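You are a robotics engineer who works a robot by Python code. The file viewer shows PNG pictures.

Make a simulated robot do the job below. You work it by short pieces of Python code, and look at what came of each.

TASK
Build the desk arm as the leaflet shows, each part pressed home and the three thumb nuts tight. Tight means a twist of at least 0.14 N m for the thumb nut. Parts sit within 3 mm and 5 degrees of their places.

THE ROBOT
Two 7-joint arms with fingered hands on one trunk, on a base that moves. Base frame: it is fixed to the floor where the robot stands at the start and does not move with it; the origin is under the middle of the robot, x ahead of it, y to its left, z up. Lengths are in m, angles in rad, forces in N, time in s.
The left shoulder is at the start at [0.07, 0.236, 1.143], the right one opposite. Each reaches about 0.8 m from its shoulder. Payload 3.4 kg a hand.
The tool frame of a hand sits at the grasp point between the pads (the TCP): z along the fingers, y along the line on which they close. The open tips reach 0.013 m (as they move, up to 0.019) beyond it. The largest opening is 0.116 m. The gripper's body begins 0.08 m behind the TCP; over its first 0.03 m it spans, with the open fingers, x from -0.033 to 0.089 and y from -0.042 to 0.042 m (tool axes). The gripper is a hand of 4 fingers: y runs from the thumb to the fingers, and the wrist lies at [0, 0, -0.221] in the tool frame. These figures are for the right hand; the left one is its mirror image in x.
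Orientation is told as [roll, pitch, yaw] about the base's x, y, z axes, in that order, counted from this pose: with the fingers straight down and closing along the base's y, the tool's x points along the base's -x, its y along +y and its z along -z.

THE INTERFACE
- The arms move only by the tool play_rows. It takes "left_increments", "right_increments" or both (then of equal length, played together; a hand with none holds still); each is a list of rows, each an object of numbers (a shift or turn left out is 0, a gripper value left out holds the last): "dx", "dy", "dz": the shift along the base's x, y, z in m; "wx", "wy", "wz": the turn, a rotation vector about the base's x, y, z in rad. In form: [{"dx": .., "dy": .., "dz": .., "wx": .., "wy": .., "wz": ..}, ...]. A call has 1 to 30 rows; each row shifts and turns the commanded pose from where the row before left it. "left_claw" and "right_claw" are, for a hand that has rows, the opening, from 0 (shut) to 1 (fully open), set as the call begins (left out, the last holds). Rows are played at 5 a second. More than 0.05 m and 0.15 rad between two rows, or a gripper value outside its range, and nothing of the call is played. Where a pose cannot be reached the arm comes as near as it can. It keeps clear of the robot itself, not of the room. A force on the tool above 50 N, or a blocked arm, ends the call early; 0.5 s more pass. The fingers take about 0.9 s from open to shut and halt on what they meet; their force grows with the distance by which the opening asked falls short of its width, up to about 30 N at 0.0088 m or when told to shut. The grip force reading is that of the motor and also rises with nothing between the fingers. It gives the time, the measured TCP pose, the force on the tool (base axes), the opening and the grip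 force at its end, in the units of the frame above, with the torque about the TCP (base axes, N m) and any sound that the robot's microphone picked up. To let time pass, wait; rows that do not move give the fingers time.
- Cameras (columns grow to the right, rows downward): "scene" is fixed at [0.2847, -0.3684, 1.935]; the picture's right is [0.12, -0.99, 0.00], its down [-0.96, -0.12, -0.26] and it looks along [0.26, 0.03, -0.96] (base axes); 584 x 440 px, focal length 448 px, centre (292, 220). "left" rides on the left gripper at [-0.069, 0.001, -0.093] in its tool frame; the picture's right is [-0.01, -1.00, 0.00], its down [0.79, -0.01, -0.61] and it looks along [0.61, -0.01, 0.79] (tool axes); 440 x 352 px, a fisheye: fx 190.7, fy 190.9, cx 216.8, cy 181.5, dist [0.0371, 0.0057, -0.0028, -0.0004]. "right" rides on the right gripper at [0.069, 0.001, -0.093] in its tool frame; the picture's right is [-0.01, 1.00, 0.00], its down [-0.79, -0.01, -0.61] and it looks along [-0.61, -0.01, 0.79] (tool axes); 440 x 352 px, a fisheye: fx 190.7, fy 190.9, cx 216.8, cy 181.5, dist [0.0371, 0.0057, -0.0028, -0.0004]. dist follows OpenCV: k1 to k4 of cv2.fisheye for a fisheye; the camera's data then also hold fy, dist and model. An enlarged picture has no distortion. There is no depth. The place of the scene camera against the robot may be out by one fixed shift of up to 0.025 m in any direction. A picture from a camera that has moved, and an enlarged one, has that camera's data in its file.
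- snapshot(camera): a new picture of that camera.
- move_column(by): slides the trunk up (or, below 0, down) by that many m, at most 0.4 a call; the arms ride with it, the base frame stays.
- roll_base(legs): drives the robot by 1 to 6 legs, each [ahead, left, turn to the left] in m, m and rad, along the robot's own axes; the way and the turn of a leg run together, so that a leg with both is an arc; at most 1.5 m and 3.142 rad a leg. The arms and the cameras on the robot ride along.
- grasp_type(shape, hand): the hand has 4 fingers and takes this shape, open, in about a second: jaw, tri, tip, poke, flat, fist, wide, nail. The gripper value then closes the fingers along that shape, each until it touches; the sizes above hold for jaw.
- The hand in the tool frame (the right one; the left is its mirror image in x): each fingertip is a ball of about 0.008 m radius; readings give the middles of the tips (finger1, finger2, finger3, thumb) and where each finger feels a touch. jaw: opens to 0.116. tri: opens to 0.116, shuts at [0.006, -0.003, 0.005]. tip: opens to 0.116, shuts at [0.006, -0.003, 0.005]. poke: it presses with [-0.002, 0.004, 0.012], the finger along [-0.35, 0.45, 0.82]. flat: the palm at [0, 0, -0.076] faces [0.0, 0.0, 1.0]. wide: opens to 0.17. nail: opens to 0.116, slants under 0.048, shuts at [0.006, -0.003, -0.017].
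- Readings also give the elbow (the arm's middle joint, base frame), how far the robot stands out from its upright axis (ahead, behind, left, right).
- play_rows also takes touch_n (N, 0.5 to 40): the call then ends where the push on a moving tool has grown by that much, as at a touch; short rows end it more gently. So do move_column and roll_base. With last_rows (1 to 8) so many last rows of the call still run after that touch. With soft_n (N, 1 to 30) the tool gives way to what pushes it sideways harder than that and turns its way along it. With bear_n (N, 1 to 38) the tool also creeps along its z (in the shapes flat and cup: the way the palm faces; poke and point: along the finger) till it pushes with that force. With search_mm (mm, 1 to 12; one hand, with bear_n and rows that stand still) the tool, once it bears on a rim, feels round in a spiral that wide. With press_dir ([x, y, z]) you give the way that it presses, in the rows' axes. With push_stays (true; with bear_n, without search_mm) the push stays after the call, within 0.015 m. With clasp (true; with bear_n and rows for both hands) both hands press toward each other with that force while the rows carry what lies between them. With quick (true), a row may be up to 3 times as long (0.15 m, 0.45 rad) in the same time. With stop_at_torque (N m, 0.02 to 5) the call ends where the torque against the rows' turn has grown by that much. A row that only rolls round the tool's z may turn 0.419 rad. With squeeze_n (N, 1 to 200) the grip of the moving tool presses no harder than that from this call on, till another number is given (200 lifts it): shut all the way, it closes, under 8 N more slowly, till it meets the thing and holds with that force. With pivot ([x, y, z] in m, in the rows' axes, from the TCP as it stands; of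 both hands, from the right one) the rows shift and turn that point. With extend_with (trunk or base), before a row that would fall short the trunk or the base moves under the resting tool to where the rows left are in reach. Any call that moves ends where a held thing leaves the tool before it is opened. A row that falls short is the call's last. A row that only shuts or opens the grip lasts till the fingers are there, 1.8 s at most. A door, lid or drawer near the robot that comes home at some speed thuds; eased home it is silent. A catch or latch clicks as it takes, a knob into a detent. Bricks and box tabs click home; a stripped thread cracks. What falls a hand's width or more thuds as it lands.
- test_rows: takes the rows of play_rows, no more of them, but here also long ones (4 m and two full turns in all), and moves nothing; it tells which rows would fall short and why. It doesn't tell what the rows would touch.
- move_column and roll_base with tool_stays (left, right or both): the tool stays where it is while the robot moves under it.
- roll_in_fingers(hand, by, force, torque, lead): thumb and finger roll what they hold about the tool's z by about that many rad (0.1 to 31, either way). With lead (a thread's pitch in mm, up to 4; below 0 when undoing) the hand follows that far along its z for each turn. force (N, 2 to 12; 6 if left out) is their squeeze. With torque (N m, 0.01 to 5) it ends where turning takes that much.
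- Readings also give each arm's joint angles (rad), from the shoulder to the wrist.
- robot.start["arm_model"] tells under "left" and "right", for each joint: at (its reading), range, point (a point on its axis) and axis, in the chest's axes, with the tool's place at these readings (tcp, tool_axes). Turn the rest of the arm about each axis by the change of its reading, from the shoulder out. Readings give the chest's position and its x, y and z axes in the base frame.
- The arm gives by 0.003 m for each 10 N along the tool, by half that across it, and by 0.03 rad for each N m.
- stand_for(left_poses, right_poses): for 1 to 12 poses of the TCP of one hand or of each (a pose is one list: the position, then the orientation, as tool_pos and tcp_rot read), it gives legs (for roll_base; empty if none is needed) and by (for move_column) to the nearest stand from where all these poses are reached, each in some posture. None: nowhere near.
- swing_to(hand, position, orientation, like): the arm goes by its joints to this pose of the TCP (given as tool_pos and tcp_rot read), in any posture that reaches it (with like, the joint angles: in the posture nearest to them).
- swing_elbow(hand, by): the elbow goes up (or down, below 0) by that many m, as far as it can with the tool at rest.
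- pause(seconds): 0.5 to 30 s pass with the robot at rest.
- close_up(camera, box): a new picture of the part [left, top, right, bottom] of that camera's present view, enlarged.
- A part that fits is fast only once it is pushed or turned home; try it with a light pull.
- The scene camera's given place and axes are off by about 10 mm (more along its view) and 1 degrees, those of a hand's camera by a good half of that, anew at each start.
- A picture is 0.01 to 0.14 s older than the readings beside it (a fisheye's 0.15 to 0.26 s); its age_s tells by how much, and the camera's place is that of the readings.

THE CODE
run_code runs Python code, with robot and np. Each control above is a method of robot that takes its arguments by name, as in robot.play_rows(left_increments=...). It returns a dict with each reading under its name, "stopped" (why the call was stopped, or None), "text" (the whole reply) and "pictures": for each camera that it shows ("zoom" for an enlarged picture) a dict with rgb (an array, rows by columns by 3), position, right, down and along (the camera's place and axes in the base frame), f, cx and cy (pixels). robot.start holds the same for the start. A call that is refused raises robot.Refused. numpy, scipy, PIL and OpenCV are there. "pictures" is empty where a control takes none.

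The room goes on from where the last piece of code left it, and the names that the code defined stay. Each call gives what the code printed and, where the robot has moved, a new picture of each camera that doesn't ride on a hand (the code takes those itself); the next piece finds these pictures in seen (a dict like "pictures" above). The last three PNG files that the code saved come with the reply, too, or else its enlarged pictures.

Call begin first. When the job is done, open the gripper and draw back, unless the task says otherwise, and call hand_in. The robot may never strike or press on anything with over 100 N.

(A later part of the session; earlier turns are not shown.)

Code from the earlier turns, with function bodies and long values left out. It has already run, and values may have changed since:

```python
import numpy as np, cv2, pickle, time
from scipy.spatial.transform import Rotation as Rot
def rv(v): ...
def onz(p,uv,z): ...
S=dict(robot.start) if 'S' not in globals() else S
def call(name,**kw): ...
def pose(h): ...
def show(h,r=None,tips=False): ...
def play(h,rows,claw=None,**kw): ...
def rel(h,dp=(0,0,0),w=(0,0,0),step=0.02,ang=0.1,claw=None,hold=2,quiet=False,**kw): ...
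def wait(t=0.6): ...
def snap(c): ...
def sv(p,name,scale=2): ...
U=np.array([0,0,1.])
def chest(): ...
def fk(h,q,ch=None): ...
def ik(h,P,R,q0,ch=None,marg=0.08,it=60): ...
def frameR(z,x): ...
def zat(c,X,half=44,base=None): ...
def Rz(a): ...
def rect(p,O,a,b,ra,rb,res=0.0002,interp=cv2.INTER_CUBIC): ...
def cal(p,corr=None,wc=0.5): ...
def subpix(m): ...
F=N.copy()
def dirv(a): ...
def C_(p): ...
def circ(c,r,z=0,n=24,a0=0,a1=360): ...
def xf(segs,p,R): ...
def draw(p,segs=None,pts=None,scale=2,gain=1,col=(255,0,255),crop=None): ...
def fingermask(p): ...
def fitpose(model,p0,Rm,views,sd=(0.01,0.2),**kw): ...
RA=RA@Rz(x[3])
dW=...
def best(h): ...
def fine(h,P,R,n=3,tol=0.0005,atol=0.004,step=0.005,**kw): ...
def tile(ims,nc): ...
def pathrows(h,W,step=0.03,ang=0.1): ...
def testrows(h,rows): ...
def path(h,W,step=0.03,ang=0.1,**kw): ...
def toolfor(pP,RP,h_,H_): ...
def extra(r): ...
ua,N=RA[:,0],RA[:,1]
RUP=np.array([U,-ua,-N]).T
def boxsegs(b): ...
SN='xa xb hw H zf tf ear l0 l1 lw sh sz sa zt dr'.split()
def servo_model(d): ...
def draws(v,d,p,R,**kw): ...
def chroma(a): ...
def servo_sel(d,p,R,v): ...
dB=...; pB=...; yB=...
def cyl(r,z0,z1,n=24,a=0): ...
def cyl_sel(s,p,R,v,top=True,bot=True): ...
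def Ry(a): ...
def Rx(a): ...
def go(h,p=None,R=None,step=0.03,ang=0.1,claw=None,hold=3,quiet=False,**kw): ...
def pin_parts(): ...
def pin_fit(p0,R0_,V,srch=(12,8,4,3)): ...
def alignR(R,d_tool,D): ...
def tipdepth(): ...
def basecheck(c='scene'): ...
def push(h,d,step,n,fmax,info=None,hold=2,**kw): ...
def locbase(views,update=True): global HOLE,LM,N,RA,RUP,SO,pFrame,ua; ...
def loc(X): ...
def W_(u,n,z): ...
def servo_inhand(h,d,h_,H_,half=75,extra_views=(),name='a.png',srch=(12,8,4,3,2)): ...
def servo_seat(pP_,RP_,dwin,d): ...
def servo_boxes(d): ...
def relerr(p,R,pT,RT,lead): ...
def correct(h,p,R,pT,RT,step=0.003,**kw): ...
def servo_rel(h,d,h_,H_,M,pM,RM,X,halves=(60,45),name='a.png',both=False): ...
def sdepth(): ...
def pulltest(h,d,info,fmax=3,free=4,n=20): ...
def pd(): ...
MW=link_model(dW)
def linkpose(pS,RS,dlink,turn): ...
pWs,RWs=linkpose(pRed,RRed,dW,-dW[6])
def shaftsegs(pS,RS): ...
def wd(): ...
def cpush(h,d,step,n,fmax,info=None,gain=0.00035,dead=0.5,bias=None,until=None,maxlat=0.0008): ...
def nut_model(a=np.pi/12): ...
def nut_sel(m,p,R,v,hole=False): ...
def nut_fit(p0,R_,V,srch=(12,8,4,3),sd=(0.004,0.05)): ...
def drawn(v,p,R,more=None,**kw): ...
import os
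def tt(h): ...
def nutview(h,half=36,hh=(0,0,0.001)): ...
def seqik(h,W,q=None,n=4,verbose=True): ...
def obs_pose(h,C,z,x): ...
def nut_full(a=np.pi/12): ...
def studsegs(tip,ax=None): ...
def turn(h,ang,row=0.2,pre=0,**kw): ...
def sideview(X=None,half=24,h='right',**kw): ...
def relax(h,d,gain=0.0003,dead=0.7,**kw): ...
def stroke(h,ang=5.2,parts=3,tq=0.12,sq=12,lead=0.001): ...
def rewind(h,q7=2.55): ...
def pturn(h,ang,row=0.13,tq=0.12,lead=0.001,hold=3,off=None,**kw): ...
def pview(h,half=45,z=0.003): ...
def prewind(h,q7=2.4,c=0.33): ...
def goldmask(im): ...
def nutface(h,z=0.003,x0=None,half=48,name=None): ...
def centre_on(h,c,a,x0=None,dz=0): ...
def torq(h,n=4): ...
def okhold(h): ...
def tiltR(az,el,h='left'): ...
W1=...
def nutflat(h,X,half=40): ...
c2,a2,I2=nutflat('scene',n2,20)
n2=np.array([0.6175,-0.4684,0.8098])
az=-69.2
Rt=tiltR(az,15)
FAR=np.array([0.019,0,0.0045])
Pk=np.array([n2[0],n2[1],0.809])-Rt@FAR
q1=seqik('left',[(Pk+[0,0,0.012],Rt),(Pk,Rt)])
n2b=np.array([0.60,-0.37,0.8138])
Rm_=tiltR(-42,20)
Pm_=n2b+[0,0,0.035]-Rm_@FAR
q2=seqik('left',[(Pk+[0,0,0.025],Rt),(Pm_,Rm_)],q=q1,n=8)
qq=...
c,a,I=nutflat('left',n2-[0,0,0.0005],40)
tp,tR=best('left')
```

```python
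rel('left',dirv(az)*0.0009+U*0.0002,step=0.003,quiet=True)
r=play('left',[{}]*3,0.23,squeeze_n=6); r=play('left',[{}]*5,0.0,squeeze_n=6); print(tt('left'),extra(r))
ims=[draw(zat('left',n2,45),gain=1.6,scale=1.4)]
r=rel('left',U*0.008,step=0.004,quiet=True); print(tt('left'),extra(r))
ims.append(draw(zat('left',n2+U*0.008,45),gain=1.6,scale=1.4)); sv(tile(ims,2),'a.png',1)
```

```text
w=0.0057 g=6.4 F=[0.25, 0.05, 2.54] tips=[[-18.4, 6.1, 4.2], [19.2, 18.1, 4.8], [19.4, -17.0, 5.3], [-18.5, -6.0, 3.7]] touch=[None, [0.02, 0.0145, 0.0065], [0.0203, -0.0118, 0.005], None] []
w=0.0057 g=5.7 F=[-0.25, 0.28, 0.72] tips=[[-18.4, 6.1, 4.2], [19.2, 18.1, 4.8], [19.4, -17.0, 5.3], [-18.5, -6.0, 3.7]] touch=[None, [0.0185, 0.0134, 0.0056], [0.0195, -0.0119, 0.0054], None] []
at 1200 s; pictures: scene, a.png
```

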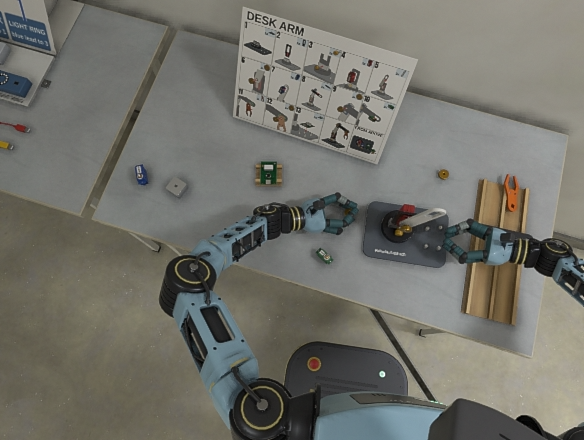

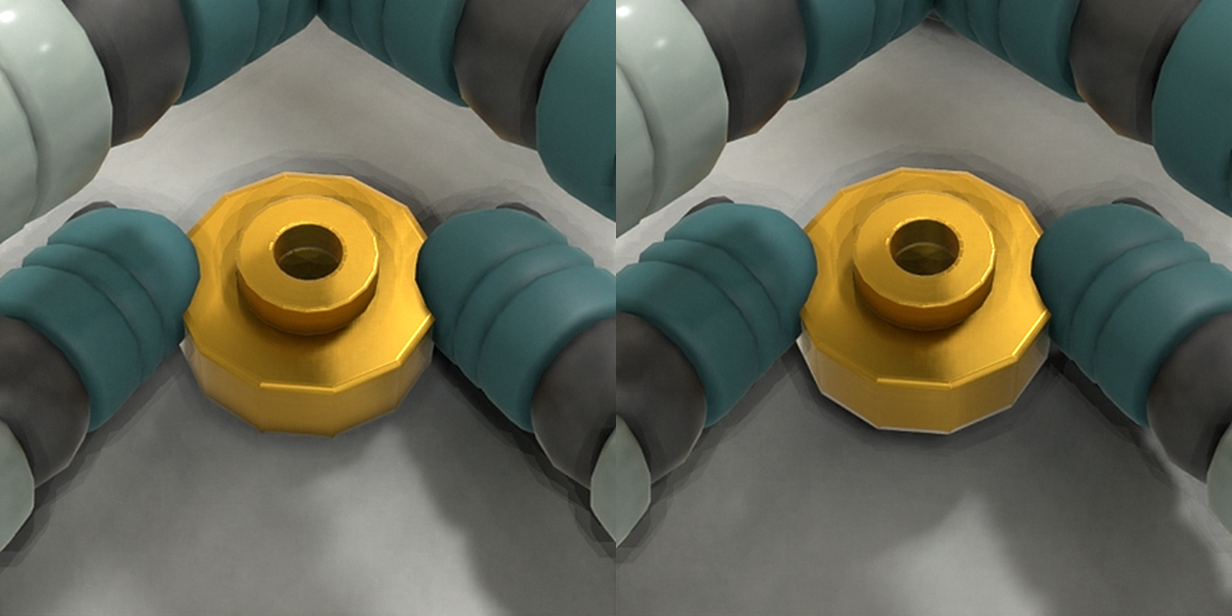

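```python
W2=[(Pk+[0,0,0.022],Rt),(Pm_-[0,0,0.01],Rm_)]+[(n2b+[0,0,0.018]-tiltR(-42,el)@FAR,tiltR(-42,el)) for el in(30,40,50,60,70,80,90,96)]
r=path('left',W2,0.012,0.06); wait(0.5); print(tt('left'))
tp,tR=best('left'); X=tp+tR@FAR; print(X)
sv(tile([draw(zat('left',X,45),gain=1.6,scale=1.4),draw(zat('scene',X,40),gain=1.6,scale=1.4)],2),'a.png',1)
```

```text
left p=[0.6147, -0.3827, 0.8342] rpy=[0.001, 0.099, -0.761] F=[-0.2, -0.5, -0.8] M=[0.01, -0.01, 0.02] w=0.0057 g=5.8
   q [1.419, 0.548, -1.799, 1.288, 1.531, -1.337, 1.597] elbow [0.4042, -0.2151, 1.1578]
w=0.0057 g=6.6 F=[0.07, 0.03, -0.51] tips=[[-18.4, 6.1, 4.2], [19.2, 18.1, 4.8], [19.4, -17.0, 5.3], [-18.5, -6.0, 3.7]] touch=[None, [0.0194, 0.0132, 0.0051], [0.0185, -0.0122, 0.0048], None]
[ 0.6005 -0.3693  0.8324]
at 1209 s; pictures: scene, a.png
```

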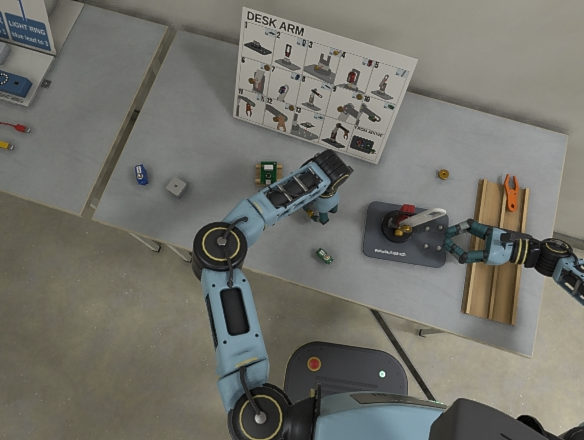

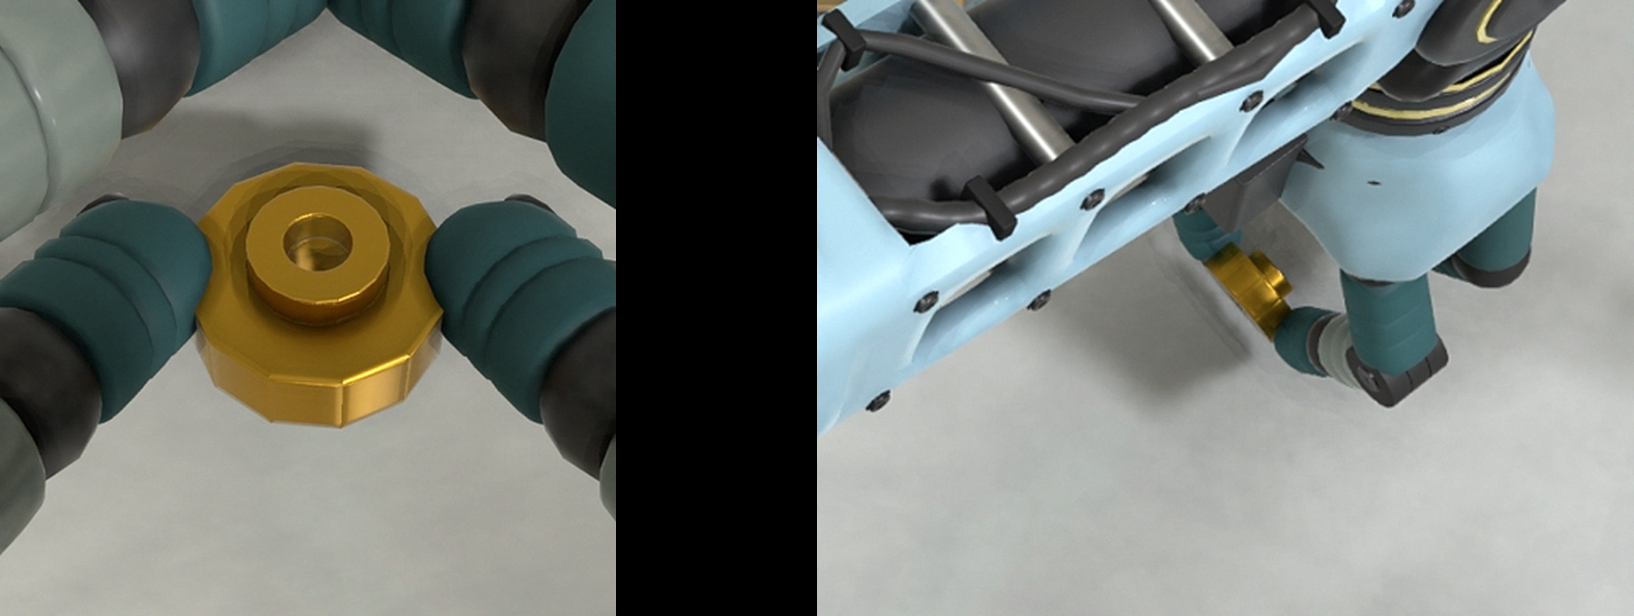

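```python
rel('left',-U*0.014,step=0.004,quiet=True,touch_n=2)
r=push('left',-U,0.0012,7,0.9,info=lambda:(best('left')[0]+best('left')[1]@FAR).round(4),hold=3); print(tt('left'))
r=play('left',[{}]*4,0.21); r=play('left',[{}]*4,0.3); 
ims=[draw(zat('left',n2b,45),gain=1.6,scale=1.4)]
rel('left',U*0.035,step=0.008,quiet=True); ims+=[draw(zat('left',n2b,35),gain=1.6,scale=1.4),draw(zat('scene',n2b,30),gain=1.6,scale=1.4)]
sv(tile(ims,3),'a.png',1)
```

```text
0 [ 0.6006 -0.3704  0.816 ] F [ 0.1 -0.2 -0. ] M [-0.01, -0.02, 0.02]
   1 [ 0.6004 -0.3694  0.815 ] F [ 0.   0.1 -0.1] M [0.0, 0.0, 0.02]
   2 [ 0.5995 -0.3707  0.8141] F [-0.  -0.1  0. ] M [-0.01, 0.01, 0.0]
   3 [ 0.6007 -0.3703  0.8137] F [ 0.3 -0.   1.8] M [-0.01, 0.04, 0.0]
w=0.0057 g=6.4 F=[-0.05, -0.32, 1.79] tips=[[-18.4, 6.1, 4.2], [19.2, 18.1, 4.8], [19.4, -17.0, 5.3], [-18.5, -6.0, 3.7]] touch=[None, [0.0196, 0.0132, 0.0048], [0.0191, -0.0123, 0.0057], None]
at 1220 s; pictures: scene
```

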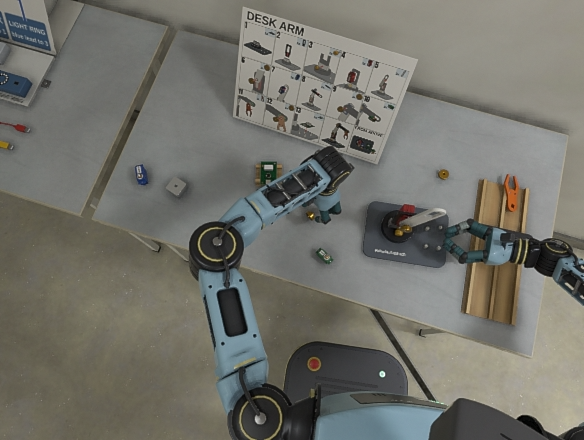

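View /workdir/a.png

```text
The path /workdir/a.png does not exist. Please provide a valid path.
```

```python
print(os.getcwd(),os.listdir('.'))
OUTN=0
def out(ims,nc=3):
    global OUTN; OUTN+=1
    sv(tile(ims,nc) if isinstance(ims,list) else ims,f'v{OUTN}.png',1)
out(ims,3)
```

```text
/workdir/runs/start0 ['now.json', '.link', '.new', 'a.png', '.mark', 'c.png', '.shown', 'printed.txt', 'left.png', 'pics', 'b.png', 'right.png']
at 1220 s; pictures: none, as the robot has not moved
```

```python
def out(ims,nc=3):
    global OUTN; OUTN+=1
    im=tile(ims,nc) if isinstance(ims,list) else ims
    sv(im,f'v{OUTN}.png',min(1,1800/max(im.shape[:2])))
out(ims,3)
```

```text
at 1220 s; pictures: v2.png
```

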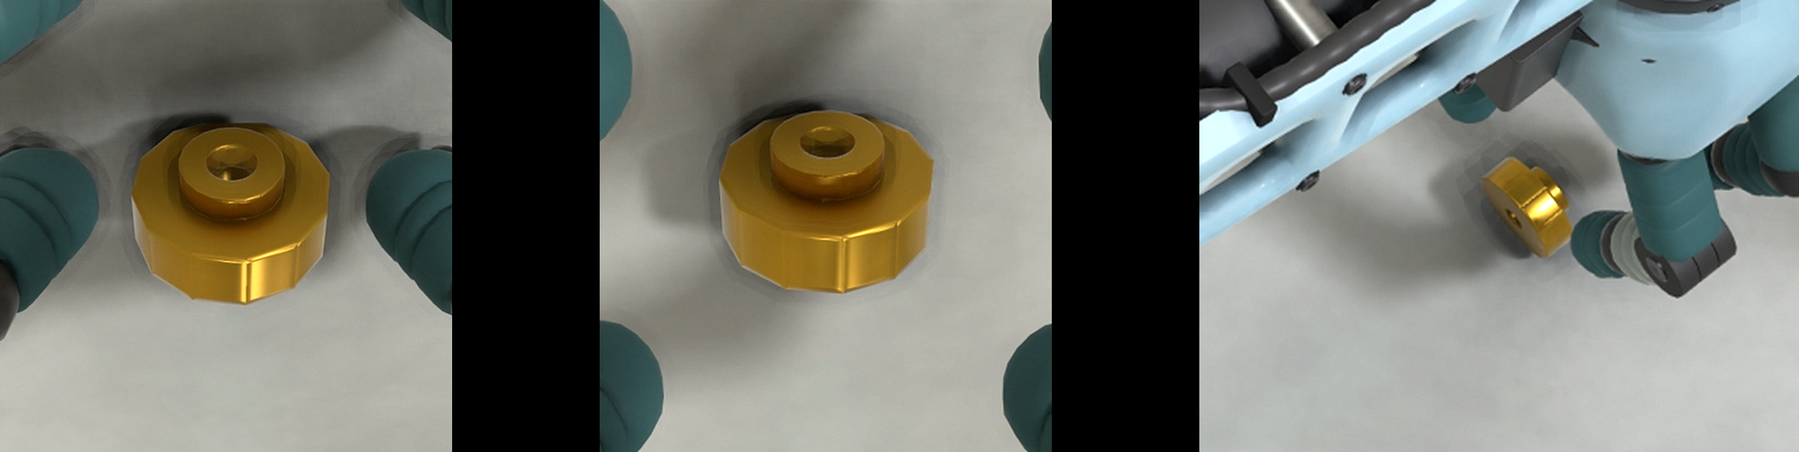

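```python
Rd=tiltR(-42,90); NR=np.array([-0.019,0,0.0045]); d=dirv(-42)
B0=np.array([n2b[0],n2b[1],0.8235])
r=go('left',B0-d*0.024+U*0.025-Rd@NR,Rd,step=0.012,claw=0.02)
r=go('left',B0-d*0.024-Rd@NR,Rd,step=0.008,touch_n=2)
ims=[draw(zat('left',n2b,45),gain=1.6,scale=1.2)]
r=rel('left',d*0.020,step=0.0025,touch_n=3); wait(0.8)
r=rel('left',U*0.04+d*0.03,step=0.012,quiet=True,claw=0.25)
ims+=[draw(zat('left',n2b+d*0.015,45),gain=1.6,scale=1.2),draw(zat('scene',n2b,40),gain=1.6,scale=1.0)]; out(ims)
```

```text
left at [0.5683, -0.3411, 0.8537] err [ 0.4  0.6 -0.7] [-0.2 -0.1  0.2] F [-0.26, -0.25, -0.01] w 0.0023
left at [0.5682, -0.3395, 0.8278] err [ 0.5 -1.   0.2] [ 0.3 -0.2  0.2] F [-0.09, -0.28, -0.22] w 0.0023
left p=[0.584, -0.354, 0.8289] rpy=[-0.005, 0.001, -0.759] F=[-0.21, 0.41, -0.16] M=[0.03, -0.02, 0.03] w=0.0023 g=0.0
at 1228 s; pictures: scene, v3.png
```

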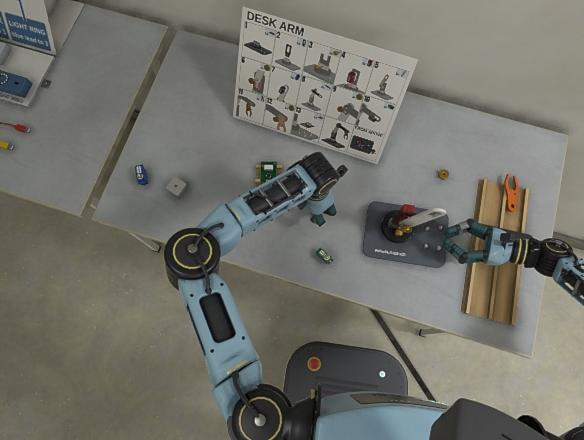

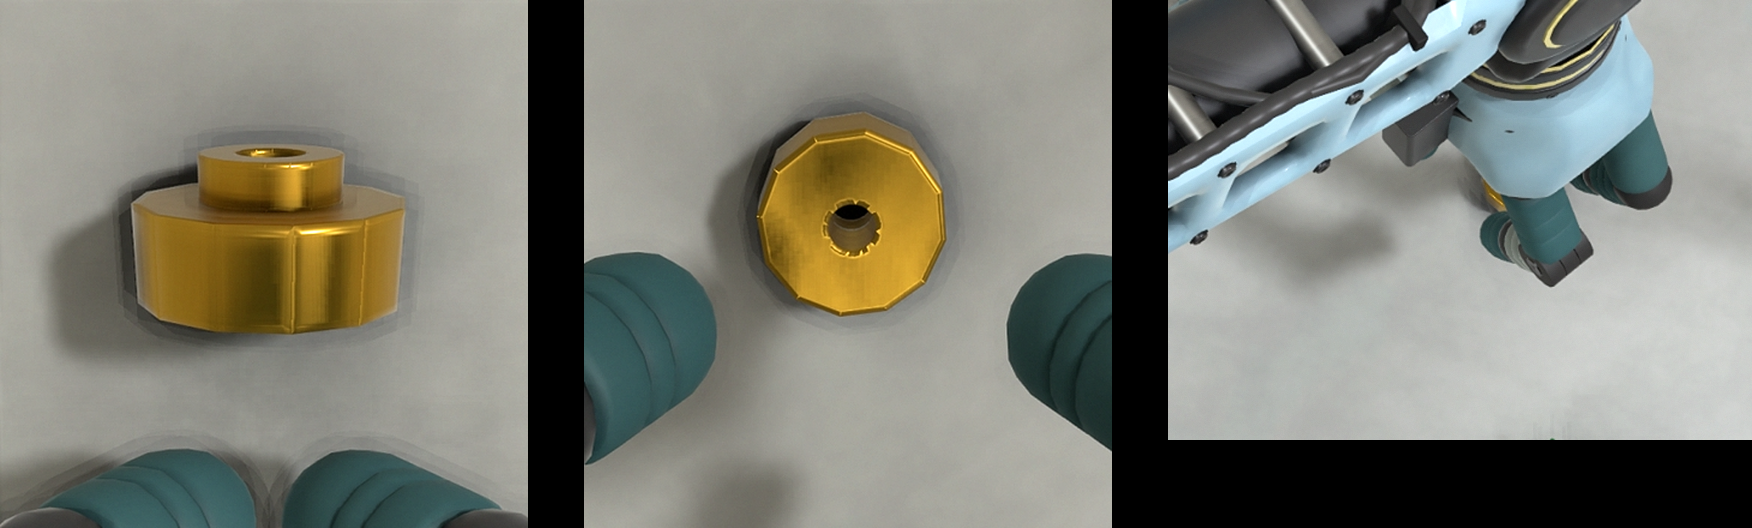

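```python
n2,an2,I=nutflat('left',np.r_[(n2b+d*0.02)[:2],0.8143],40)
q=cal(snap('scene')); print('legs',[onz(q,uv,0).round(2) for uv in((160,247),(190,258),(422,333))])
rel('left',U*0.07,step=0.02,quiet=True)
RPARK=(np.array([0.45,-0.78,0.97]),frameR(dirv(35),U))
seqik('right',[(np.array([0.53,-0.75,0.93]),frameR(dirv(60),U)),RPARK])
path('right',[(np.array([0.53,-0.75,0.93]),frameR(dirv(60),U)),RPARK],0.025,0.1)
c,C=chest()
Rb=frameR(-U,-dirv(np.degrees(yB)+1.33))
for dx,dy in((0,0.25),(0,0.3),(0.02,0.35)):
    q,e=ik('left',pB+[0.02,0.01,0.003],Rb,[1.6,0.5,-2.0,1.2,1.7,-1.1,-0.5],(c+[dx,dy,0],C)); print(dx,dy,q.round(2),round(e,4))
```

```text
nut [ 0.6139 -0.3823  0.8143] flats at -6.0
legs [array([0.61, 0.26, 0.  ]), array([0.58, 0.12, 0.  ]), array([ 0.38, -0.89,  0.  ])]
[ 0.53 -0.75  0.93] z [0.52 0.85 0.  ] q [ 0.83  1.3  -1.6   1.8   0.55  0.75  2.02] e0.0000 wr [ 0.41 -0.94  0.93] el [ 0.21 -1.06  1.13]
[ 0.45 -0.78  0.97] z [0.83 0.55 0.  ] q [ 0.55  1.65 -1.62  2.35  1.31  0.83  1.13] e0.0000 wr [ 0.27 -0.9   0.97] el [ 0.14 -1.07  1.19]
right p=[0.451, -0.7776, 0.9716] rpy=[-1.809, 1.568, 1.924] F=[-0.2, -0.2, -0.7] M=[-0.02, 0.01, 0.01] w=0.0111 g=0.0
   q [0.562, 1.655, -1.639, 2.368, 1.316, 0.833, 1.117] elbow [0.1411, -1.0777, 1.1916]
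0 0.25 [ 1.48  0.72 -1.98  0.79  1.87 -1.19 -1.16] 0.0001
0 0.3 [ 1.51  0.7  -2.    0.93  1.82 -1.18 -1.  ] 0.0
0.02 0.35 [ 1.56  0.73 -2.03  1.16  1.76 -1.15 -0.79] 0.0
at 1233 s; pictures: scene, 2238_zoom.png
```

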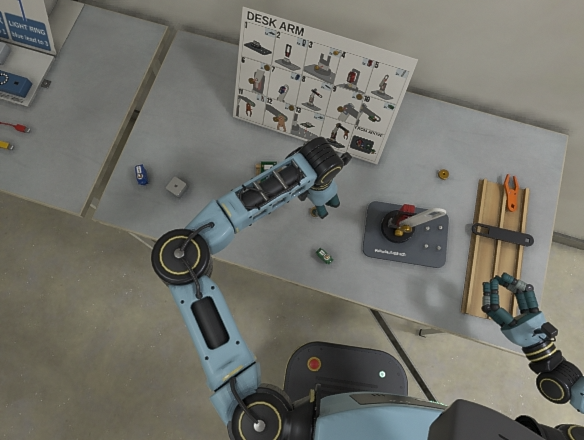

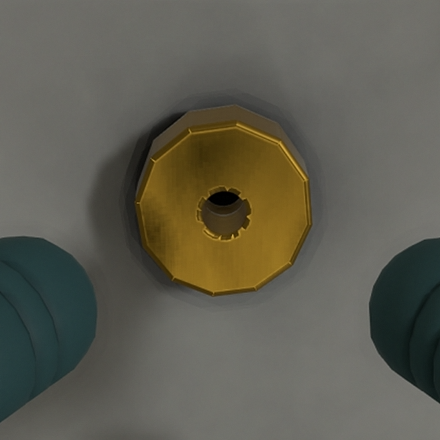

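```python
r=call('roll_base',legs=[[0.0,0.35,0]]); print(S['robot x, y, heading'],extra(r))
RBs=Rz(yB); xm=(dB[0]+dB[1])/2
def servo_grip_pose(p,R,d,depth=0.003,xg=None,h='left'):
    xg=(d[0]+d[1])/2 if xg is None else xg
    Rg=frameR(-R[:,2],-R[:,0] if h=='left' else R[:,0]); return p+R@[xg,0,-depth]-Rg@[-0.019 if h=='left' else 0.019,0,0.0045],Rg
Pg,Rg=servo_grip_pose(pB,RBs,dB)
path('left',[(Pg+[-0.03,-0.05,0.08],frameR(-U,-dirv(-100))),(Pg+[0,0,0.055],Rg)],0.03,0.12,claw=0.3); wait(0.5)
V=[zat('left',pB+RBs@[xm,0,-0.01],60)]
tp,tR=best('left'); m=servo_model(dB)
p1,R1=fitpose(m,pB,RBs,V,sel=[servo_sel(dB,pB,RBs,v) for v in V],srch=(12,8,4,3,2),feat=chroma,thr=4,sd=(0.003,0.03))
print(p1,pB,np.degrees(Rot.from_matrix(R1@RBs.T).as_rotvec())); print(dict(zip(SN,(dB*1000).round(1))))
out([draws(V[0],dB,p1,R1,gain=1.6,scale=1.8)])
```

```text
[0.0895, -0.2222, -0.022] []
left p=[0.6758, 0.0921, 0.8906] rpy=[0.002, -0.004, -2.777] F=[-0.4, -0.6, -0.2] M=[0.01, 0.0, 0.0] w=0.0346 g=0.0
   q [1.477, 0.763, -1.689, 1.112, 1.593, -1.377, -0.833] elbow [0.3867, 0.1738, 1.1721]
efit n=296/860 med|r|=0.28px inl=0.88
[0.6485 0.0824 0.836 ] [0.6487 0.082  0.8361] [-0.0757  0.2231 -0.018 ]
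{'xa': np.float64(9.7), 'xb': np.float64(-29.7), 'hw': np.float64(9.8), 'H': np.float64(34.9), 'zf': np.float64(9.3), 'tf': np.float64(2.2), 'ear': np.float64(7.0), 'l0': np.float64(-28.7), 'l1': np.float64(-9.5), 'lw': np.float64(5.1), 'sh': np.float64(5.0), 'sz': np.float64(5.5), 'sa': np.float64(0.0), 'zt': np.float64(16.8), 'dr': np.float64(8.0)}
at 1240 s; pictures: scene, v4.png
```

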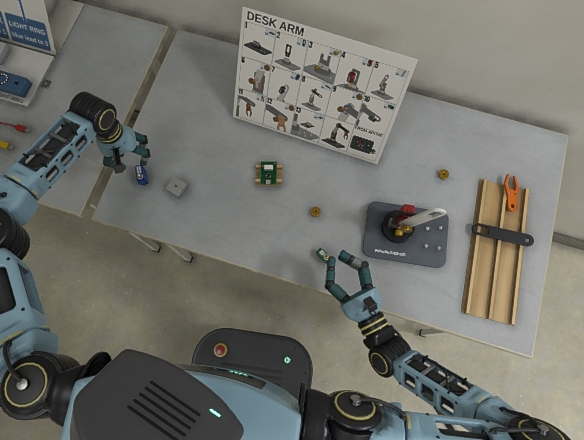

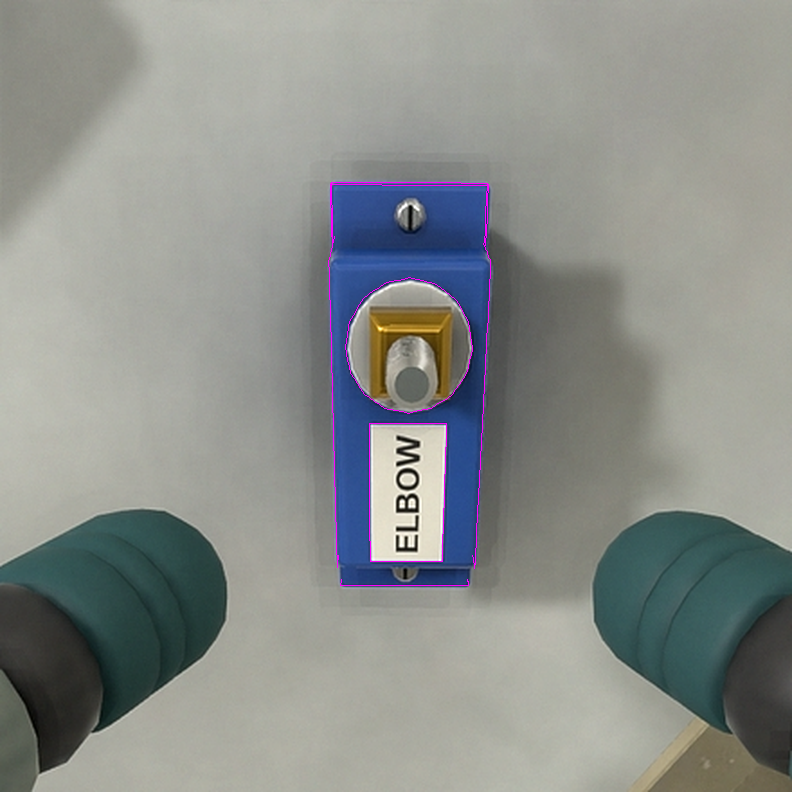

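```python
pB=p1; Pg,Rg=servo_grip_pose(pB,RBs,dB,0.0045)
go('left',Pg+[0,0,0.012],Rg,step=0.012,touch_n=3); go('left',Pg,Rg,step=0.004,touch_n=3); fine('left',Pg,Rg,n=1,tol=0.0008)
r=play('left',[{}]*3,0.18,squeeze_n=6); r=play('left',[{}]*4,0.0,squeeze_n=6); r=play('left',[{}]*3,0.0,squeeze_n=15); print(tt('left'))
tp,tR=best('left'); hB,HB=tR.T@(pB-tp),tR.T@RBs; print(hB*1000)
r=rel('left',U*0.05,step=0.008,quiet=True); print(tt('left'),extra(r))
hB,HB=servo_inhand('left',dB,hB,HB,half=70,name='v_b1.png')
```

```text
left at [0.6758, 0.0922, 0.8498] err [-0.2  0.5 -1.8] [-0.   0.2 -0. ] F [-0.21, 0.24, 0.02] w 0.0346
left at [0.6755, 0.0926, 0.8354] err [0.1 0.1 0.6] [-0.   0.2 -0. ] F [0.1, 0.08, 0.07] w 0.0346
fine err mm [-0.2  -0.69  0.63] deg [ 0.18 -0.32 -0.12] F [-0.28, -0.01, -0.23]
w=0.0082 g=15.1 F=[0.27, -0.17, -0.26] tips=[[-19.2, 16.7, 5.4], [18.1, 4.4, 3.8], [18.7, -6.0, 3.4], [-18.6, -13.2, 4.1]] touch=[[-0.0188, 0.0121, 0.004], None, None, [-0.0194, -0.009, 0.0042]]
[-29.5635   0.393   -0.5796]
w=0.0082 g=14.7 F=[-0.15, -0.02, -0.22] tips=[[-19.2, 16.7, 5.4], [18.1, 4.4, 3.8], [18.7, -6.0, 3.4], [-18.6, -13.2, 4.1]] touch=[[-0.0191, 0.012, 0.004], None, None, [-0.018, -0.0086, 0.0039]] []
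efit n=227/862 med|r|=0.31px inl=0.89
in hand [-28.72   2.42  -1.33] [2.21 0.23 0.12]
at 1251 s; pictures: scene, v_b1.png
```

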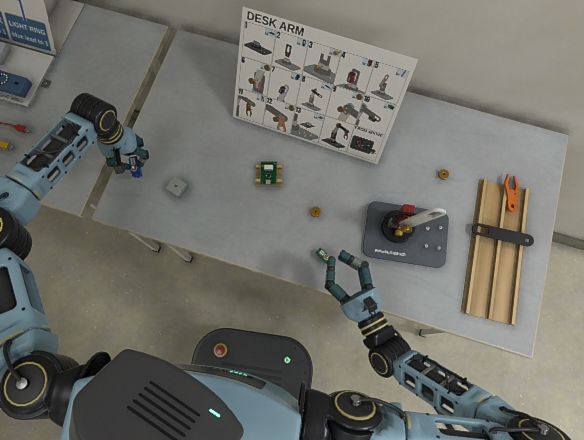

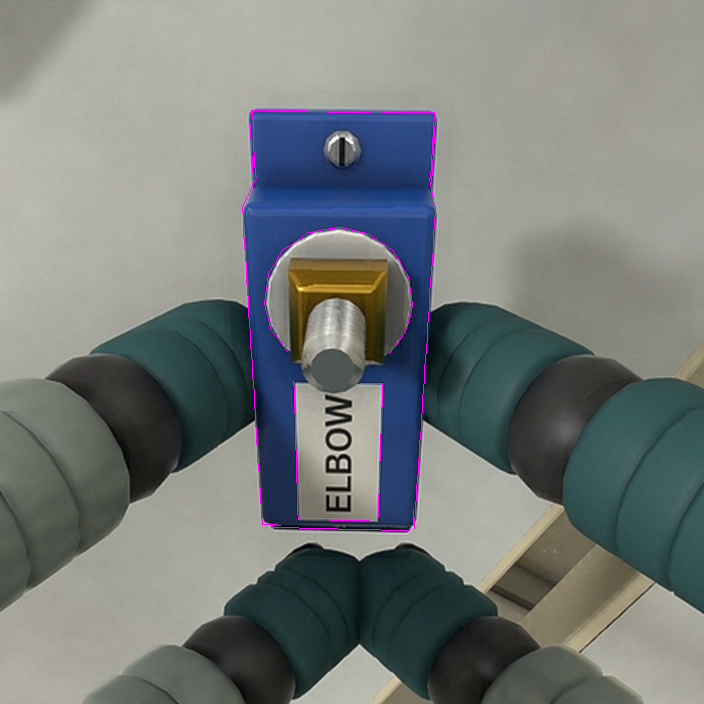

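```python
import inspect
print(loc(pWs),np.degrees(RA.T@Rot.from_matrix(RWs@RUP.T).as_rotvec()),(dW*1000).round(1))
def link_at(u,n,z,lean,pitch): return W_(u,n,z),rv(ua*np.radians(pitch))@rv(N*np.radians(lean))@RUP
pWl,RWl=link_at(0.3,-22.7,76,14.8,1.4)
def servo_seat2(pL,RL,dL,d):
    xc=(dL[2]+dL[3])/2-(d[0]+d[1])/2
    return pL+RL@[xc,0,d[4]+d[5]],RL.copy()
pBs,RBt=servo_seat2(pWl,RWl,dW,dB); print(loc(pBs))
Pi,Ri=toolfor(pBs+RBt[:,2]*0.04,RBt,hB,HB)
Rbr=frameR(-ua,-N); Pbr=pWl+RWl@[0.07,0,-0.0054-0.008]-Rbr@[0.019,0,0.0045]
c,C=chest()
for x,y in((0.08,-0.56),(0.04,-0.56),(0.04,-0.60),(0.0,-0.60)):
    ch=(c+[x-0.0895,y+0.2222,0],C)
    print(x,y,'L',*[np.round(a,2) for a in ik('left',Pi,Ri,[0.25,0.4,-1.3,1.9,1.85,1.3,0],ch)],'R',*[np.round(a,3) for a in ik('right',Pbr,Rbr,[1.15,0.95,-1.84,1.38,0.04,0.9,0.94],ch)])
PA=np.array([0.61,0.09,0.96]); RAo=frameR(-U,-dirv(-125)); qa=seqik('left',[(PA,RAo)])
PB=np.array([0.60,-0.02,0.98]); RB0=frameR(dirv(-12),-U)
qb,e=ik('left',PB,RB0,[0.45,0.9,-1.19,1.9,1.9,0.9,0.3]); print(qb,e)
Wf=[(PA,RAo)]+[fk('left',qa+(qb-qa)*t)[:2] for t in np.linspace(0,1,9)[1:]]
seqik('left',Wf); print(testrows('left',pathrows('left',Wf,0.02,0.07)))
```

```text
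[  1.4 -17.9  76.6] [-1.6949 14.6993  1.7304] [ 16.4 130.7  94.4 135.4  10.5   5.4 258.7   5.4]
[ 32.2 -37.2 196.5]
0.08 -0.56 L [ 0.31  0.11 -1.32  1.91  1.91  1.42 -0.55] 0.0 R [ 1.228  0.744 -1.728  1.296  0.149  1.011  1.044] 0.0
0.04 -0.56 L [ 0.38  0.1  -1.26  1.84  1.99  1.36 -0.52] 0.0 R [ 1.238  0.594 -1.722  1.024  0.149  1.131  1.092] 0.0
0.04 -0.6 L [ 0.36  0.25 -1.24  1.97  2.02  1.35 -0.52] 0.0 R [ 1.234  0.527 -1.713  1.039  0.153  1.049  1.088] 0.0
0.0 -0.6 L [ 0.43  0.23 -1.18  1.87  2.09  1.28 -0.49] 0.0 R [ 1.234  0.311 -1.712  0.63   0.152  1.239  1.143] 0.0
[0.61 0.09 0.96] z [-0. -0. -1.] q [ 1.6   1.02 -1.66  1.57  1.58 -1.51 -0.07] e0.0000 wr [0.61 0.09 1.18] el [0.34 0.23 1.2 ]
[ 0.3636  1.2455 -1.1187  2.2249  2.1143  0.8612  0.4445] 8.203373486321303e-06
[0.61 0.09 0.96] z [-0. -0. -1.] q [ 1.6   1.02 -1.66  1.57  1.58 -1.51 -0.07] e0.0000 wr [0.61 0.09 1.18] el [0.34 0.23 1.2 ]
[0.616 0.023 0.925] z [ 0.11 -0.25 -0.96] q [ 1.47  1.05 -1.62  1.65  1.66 -1.2  -0.01] e0.0000 wr [0.59 0.08 1.14] el [0.33 0.23 1.18]
[ 0.616 -0.037  0.911] z [ 0.21 -0.48 -0.85] q [ 1.34  1.08 -1.59  1.73  1.74 -0.9   0.05] e0.0000 wr [0.57 0.07 1.1 ] el [0.32 0.24 1.16]
[ 0.614 -0.084  0.914] z [ 0.32 -0.66 -0.68] q [ 1.22  1.11 -1.56  1.81  1.83 -0.59  0.11] e0.0000 wr [0.54 0.06 1.07] el [0.31 0.24 1.15]
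[ 0.614 -0.111  0.93 ] z [ 0.45 -0.75 -0.49] q [ 1.09  1.14 -1.52  1.9   1.93 -0.28  0.14] e0.0000 wr [0.51 0.05 1.04] el [0.3  0.25 1.13]
[ 0.616 -0.116  0.95 ] z [ 0.6  -0.74 -0.3 ] q [ 0.85  1.17 -1.35  1.98  2.09 -0.02  0.09] e0.0000 wr [0.48 0.05 1.02] el [0.28 0.25 1.11]
[ 0.617 -0.1    0.967] z [ 0.75 -0.64 -0.14] q [ 0.5   1.16 -1.06  2.06  2.05  0.21  0.2 ] e0.0000 wr [0.45 0.04 1.  ] el [0.25 0.25 1.09]
[ 0.613 -0.067  0.978] z [ 0.88 -0.46 -0.04] q [ 0.36  1.19 -1.01  2.14  2.06  0.51  0.33] e0.0000 wr [0.42 0.04 0.99] el [0.23 0.26 1.09]
[ 0.6  -0.02  0.98] z [ 0.97 -0.23  0.  ] q [ 0.24  1.22 -0.98  2.22  2.11  0.82  0.41] e0.0000 wr [0.38 0.03 0.98] el [0.22 0.26 1.09]
every row is in reach
left fingertips at the last pose, as now bent (base frame): [[0.609, -0.005, 0.998], [0.605, -0.017, 0.96], [0.602, -0.027, 0.96], [0.6, -0.034, 0.997]]
at 1251 s; pictures: scene
```

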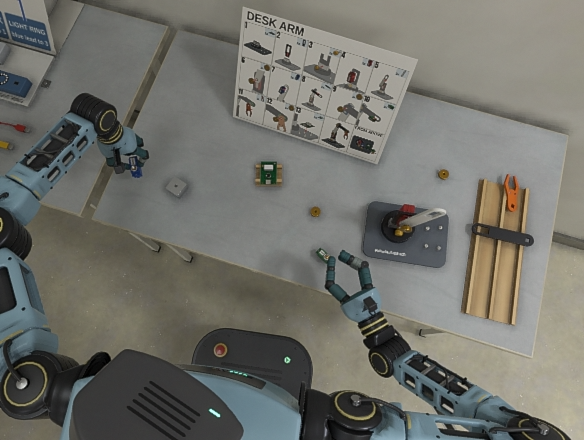

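```python
r=path('left',Wf+[(np.array([0.54,-0.10,1.0]),frameR(dirv(-10),-U))],0.02,0.07); print(tt('left'))
r=call('roll_base',legs=[[-0.022,-0.358,0]]); print(S['robot x, y, heading'],extra(r)); show('left'); show('right')
hB,HB=servo_inhand('left',dB,hB,HB,half=70,name='v_b2.png')
```

```text
left p=[0.5389, -0.1002, 0.9978] rpy=[0.278, -1.564, -0.482] F=[0.2, -0.5, -1.3] M=[-0.01, 0.0, 0.04] w=0.0083 g=15.5
   q [0.052, 0.962, -0.949, 2.423, 2.128, 0.997, -0.016] elbow [0.1989, 0.2228, 1.0194]
w=0.0083 g=15.5 F=None tips=[[-19.2, 17.3, 4.4], [18.1, 4.4, 3.8], [18.7, -6.0, 3.4], [-18.6, -13.2, 4.1]] touch=[[-0.0187, 0.0119, 0.0039], None, None, [-0.0183, -0.0084, 0.0044]]
[0.0619, -0.5818, -0.023] []
left p=[0.5084, -0.4661, 0.9986] rpy=[0.409, -1.567, -0.616] F=[-0.1, -0.2, -0.8] M=[-0.04, -0.01, 0.01] w=0.0083 g=15.6
right p=[0.4279, -0.8036, 0.971] rpy=[-0.447, 1.569, -2.999] F=[0.0, -0.5, 0.2] M=[0.04, 0.01, 0.0] w=0.0111 g=0.0
efit n=225/858 med|r|=0.37px inl=0.80
in hand [-29.22   1.88  -0.13] [-1.49  5.78  0.21]
at 1266 s; pictures: scene, v_b2.png
```

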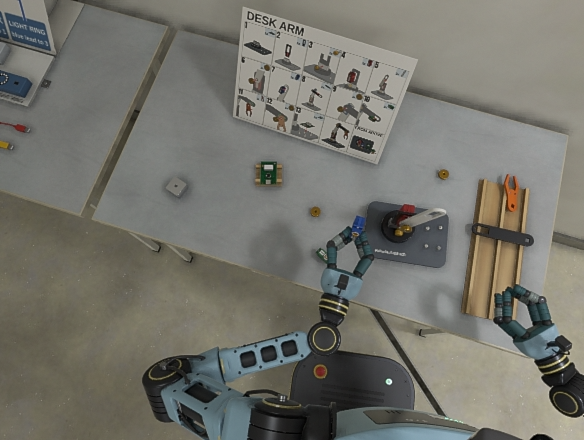

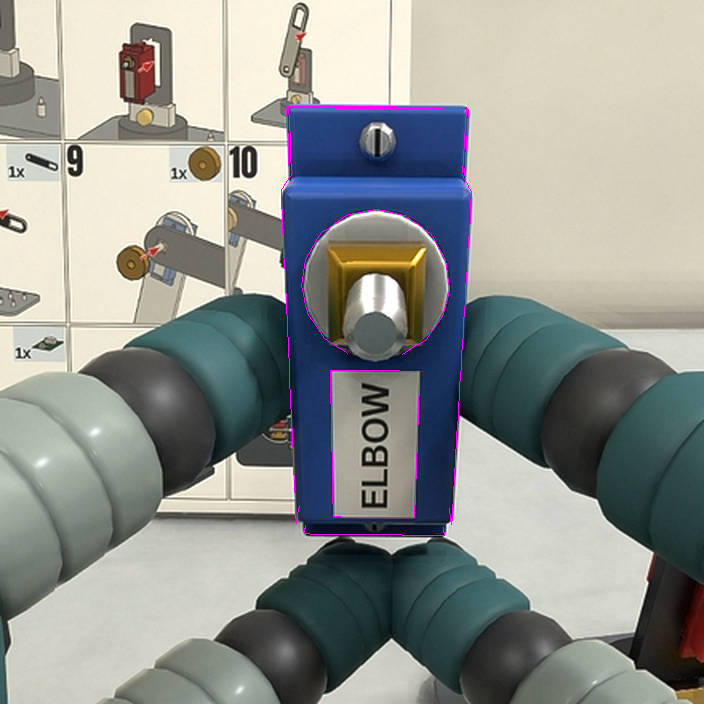

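```python
def both(Wl,Wr,step=0.025,ang=0.1,hold=2,lc=None,rc=None,**kw):
    a=pathrows('left',Wl,step,ang) if Wl else []; b=pathrows('right',Wr,step,ang) if Wr else []
    for h,x in(('left',a),('right',b)):
        if x:
            t=testrows(h,x)
            if not t.startswith('every row'): raise RuntimeError(h+' '+t)
    n=max(len(a),len(b))+hold; a=a+[{}]*(n-len(a)); b=b+[{}]*(n-len(b))
    for i in range(0,n,30):
        k=dict(kw)
        if i==0 and lc is not None: k['left_claw']=float(lc)
        if i==0 and rc is not None: k['right_claw']=float(rc)
        r=call('play_rows',left_increments=a[i:i+30],right_increments=b[i:i+30],**k)
        if r['stopped']: break
    for h in('left','right'): print(h,loc(pose(h)[0]),'q',S[h+'_joint angles'],'F',S.get(h+'_mean force'))
    print(*extra(r)); return r
OBS6=(Pbr+ua*0.065+U*0.045,Rbr)
Pi,Ri=toolfor(pBs+RBt[:,2]*(0.0252+0.016),RBt,hB,HB); print(loc(Pi))
r=both([(Pi+[-0.015,0.07,0],Ri),(Pi,Ri)],[(np.array([0.52,-0.78,1.02]),frameR(dirv(65),U-N)),OBS6],hold=3)
p1,R1=servo_rel('left',dB,hB,HB,MW,pWl,RWl,pBs+RBt@[-0.01,0,0.01],halves=(75,50),name='v_b3.png')
relerr(p1,R1,pBs,RBt,[xm,0,-0.035]);
```

```text
[ 26.7 -74.3 167. ]
left [ 24.3 -74.6 167.1] q [0.215, 0.234, -1.189, 1.97, 1.817, 1.204, -0.471] F [-0.15, -0.1, -0.62]
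right [ 87.3   8.2 189.9] q [1.077, 0.798, -1.319, 1.279, -0.187, 1.098, 1.339] F [0.12, -0.28, 0.03]

reg [array([-1.3, -1.3, -2.1]), array([ 2. , -0.8, -1.6])]
efit n=358/1718 med|r|=0.50px inl=0.75
offset mm [ -0.07 -39.35   0.54] turn deg [-1.02 -0.39  0.12]
at 1271 s; pictures: scene, v_b3.png
```

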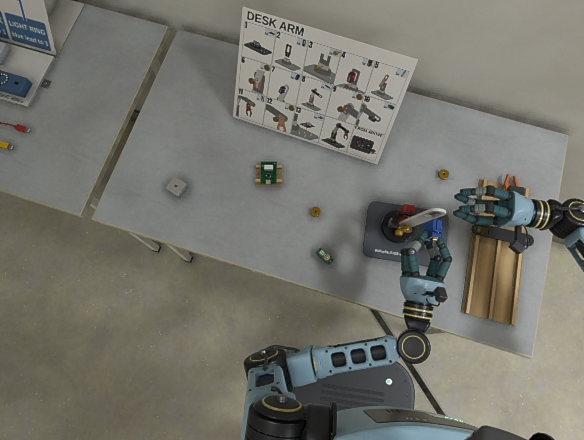

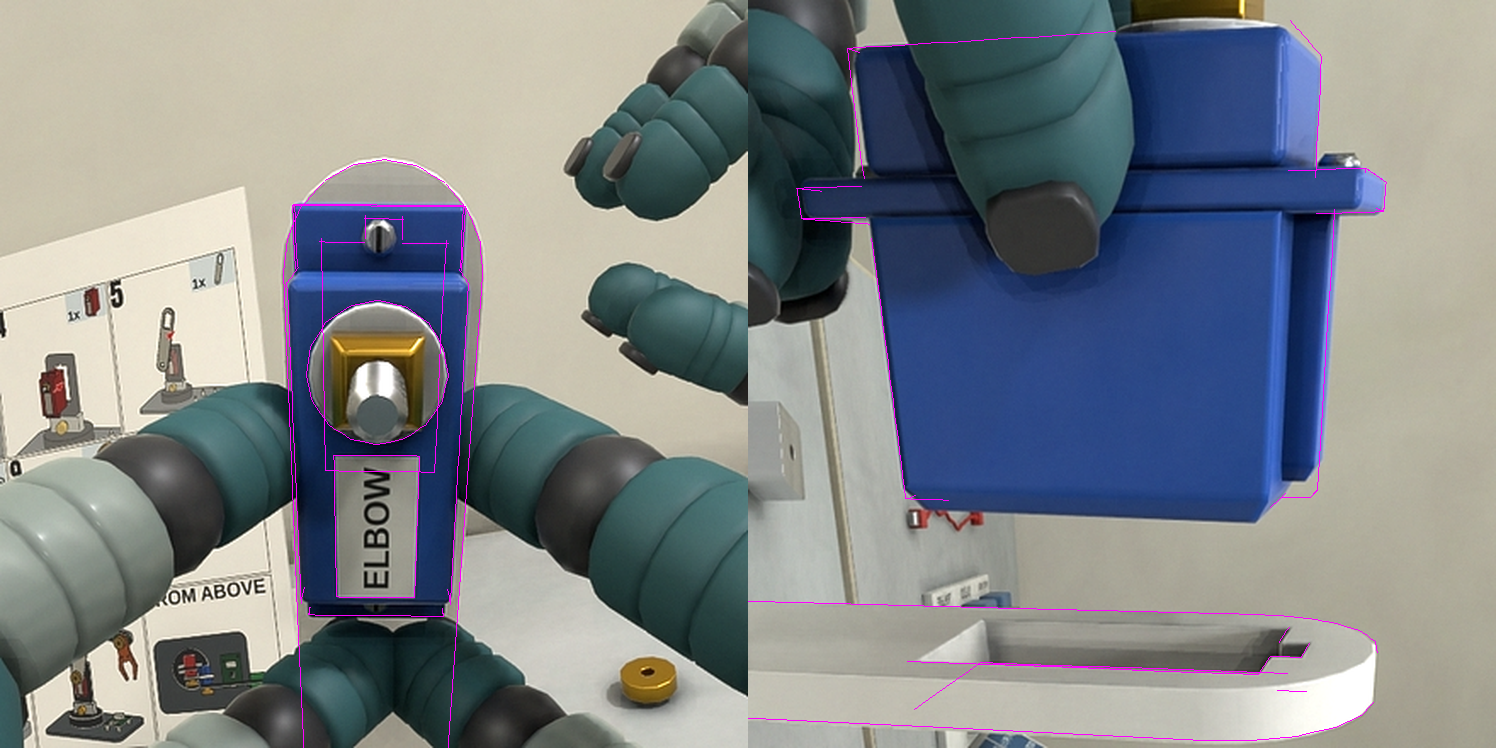

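```python
correct('left',p1,R1,pBs+RBt[:,2]*0.028,RBt)
p1,R1=servo_rel('left',dB,hB,HB,MW,pWl,RWl,pBs+RBt@[-0.01,0,0.0],halves=(75,50),name=None)
e,w=relerr(p1,R1,pBs,RBt,[xm,0,-0.035])
tp,tR=best('left'); h2,H2=tR.T@(p1-tp),tR.T@R1
def sinfo(h='left'):
    tp,tR=best(h); return (RBt.T@(tp+tR@h2-pBs)*1000).round(1)
d=-RBt[:,2]; e3=RA@e; lat=e3-d*np.dot(e3,d); print('lat',lat*1000)
if np.linalg.norm(lat)<0.002:
    rel('left',-lat,step=0.003,quiet=True)
    r=cpush('left',d,0.002,9,1.5,info=sinfo)
out([draw(zat('right',pBs+RBt@[-0.01,0,-0.005],50),gain=1.5,scale=1.7)])
```

```text
reg [array([-1.1, -1.7, -1.9]), array([ 1.2, -0.8, -1.6])]
efit n=337/1724 med|r|=0.59px inl=0.70
offset mm [  0.37 -27.78  -1.46] turn deg [-0.01 -0.11 -0.14]
lat [ 0.0022 -0.3711 -0.7758]
   0 [ 0.8  0.1 27.7] F [ 0.2 -0.1 -0.1] M [ 0.   -0.01 -0.02]
   1 [ 1.6  0.8 23.8] F [-0.2  0.3 -0.8] M [ 0.    0.   -0.02]
   2 [ 2.  -0.8 22.3] F [-0.   0.2 -0.2] M [ 0.   -0.01  0.01]
   3 [ 1.4 -0.6 19.4] F [ 0.1 -0.1 -0.2] M [0.01 0.01 0.04]
   4 [ 0.5 -0.1 18.6] F [-0.1  0.1 -0.1] M [-0.01  0.03  0.01]
   5 [-0.2 -0.6 16.6] F [ 0.4 -0.3 -0.1] M [-0.01  0.04  0.01]
   6 [ 1.1 -0.2 14.6] F [ 0.  -0.  -0.3] M [-0.    0.01 -0.01]
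   7 [ 0.5  1.1 11.6] F [ 0.1 -0.1 -0.5] M [ 0.05 -0.01 -0.03]
   8 [ 1.7  1.2 10. ] F [ 0.1 -0.  -0.1] M [0.01 0.04 0.04]
at 1283 s; pictures: scene, v5.png
```

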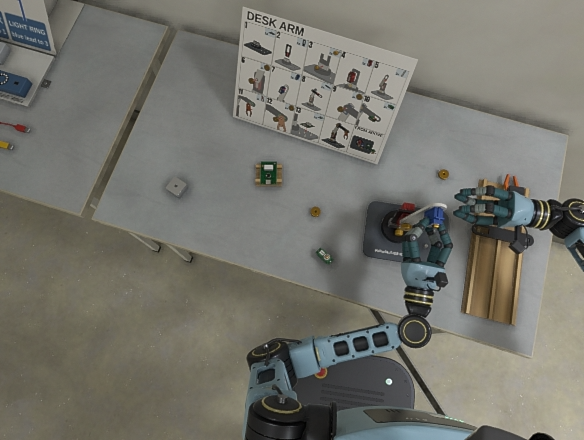

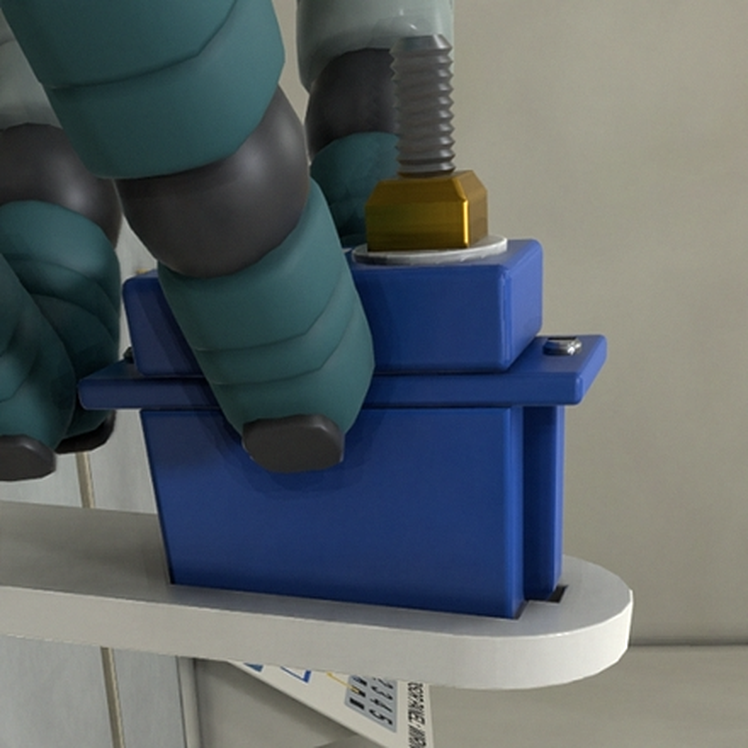

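```python
r=cpush('left',N,0.002,8,1.8,info=sinfo)
out([draw(zat('right',pBs+RBt@[-0.01,0,-0.015],50),gain=1.5,scale=1.7),draw(zat('left',pBs+RBt@[-0.01,0,-0.01],80),gain=1.5,scale=1.7)])
```

```text
0 [1.6 0.9 8.7] F [ 0.  -0.4  0.2] M [0.05 0.02 0.01]
   1 [ 0.3 -1.2  6.5] F [-0.  -1.2  0.8] M [ 0.04  0.   -0.02]
   2 [ 1.7 -0.8  4.4] F [-0.2 -1.1  1. ] M [-0.    0.01 -0.01]
   3 [ 1.3 -0.6  2.8] F [ 0.  -2.8  1.8] M [0.05 0.01 0.01]
   4 [ 1.7 -0.   1.4] F [-0.1 -0.3  0.5] M [-0.02 -0.03 -0.01]
   5 [ 0.8 -0.5 -0.3] F [ 0.1 -0.4  1.4] M [0.02 0.02 0.  ]
   6 [ 2.   0.3 -0.6] F [ 0.2 -2.3  0.6] M [-0.03 -0.01  0.  ]
at 1290 s; pictures: scene, v6.png
```

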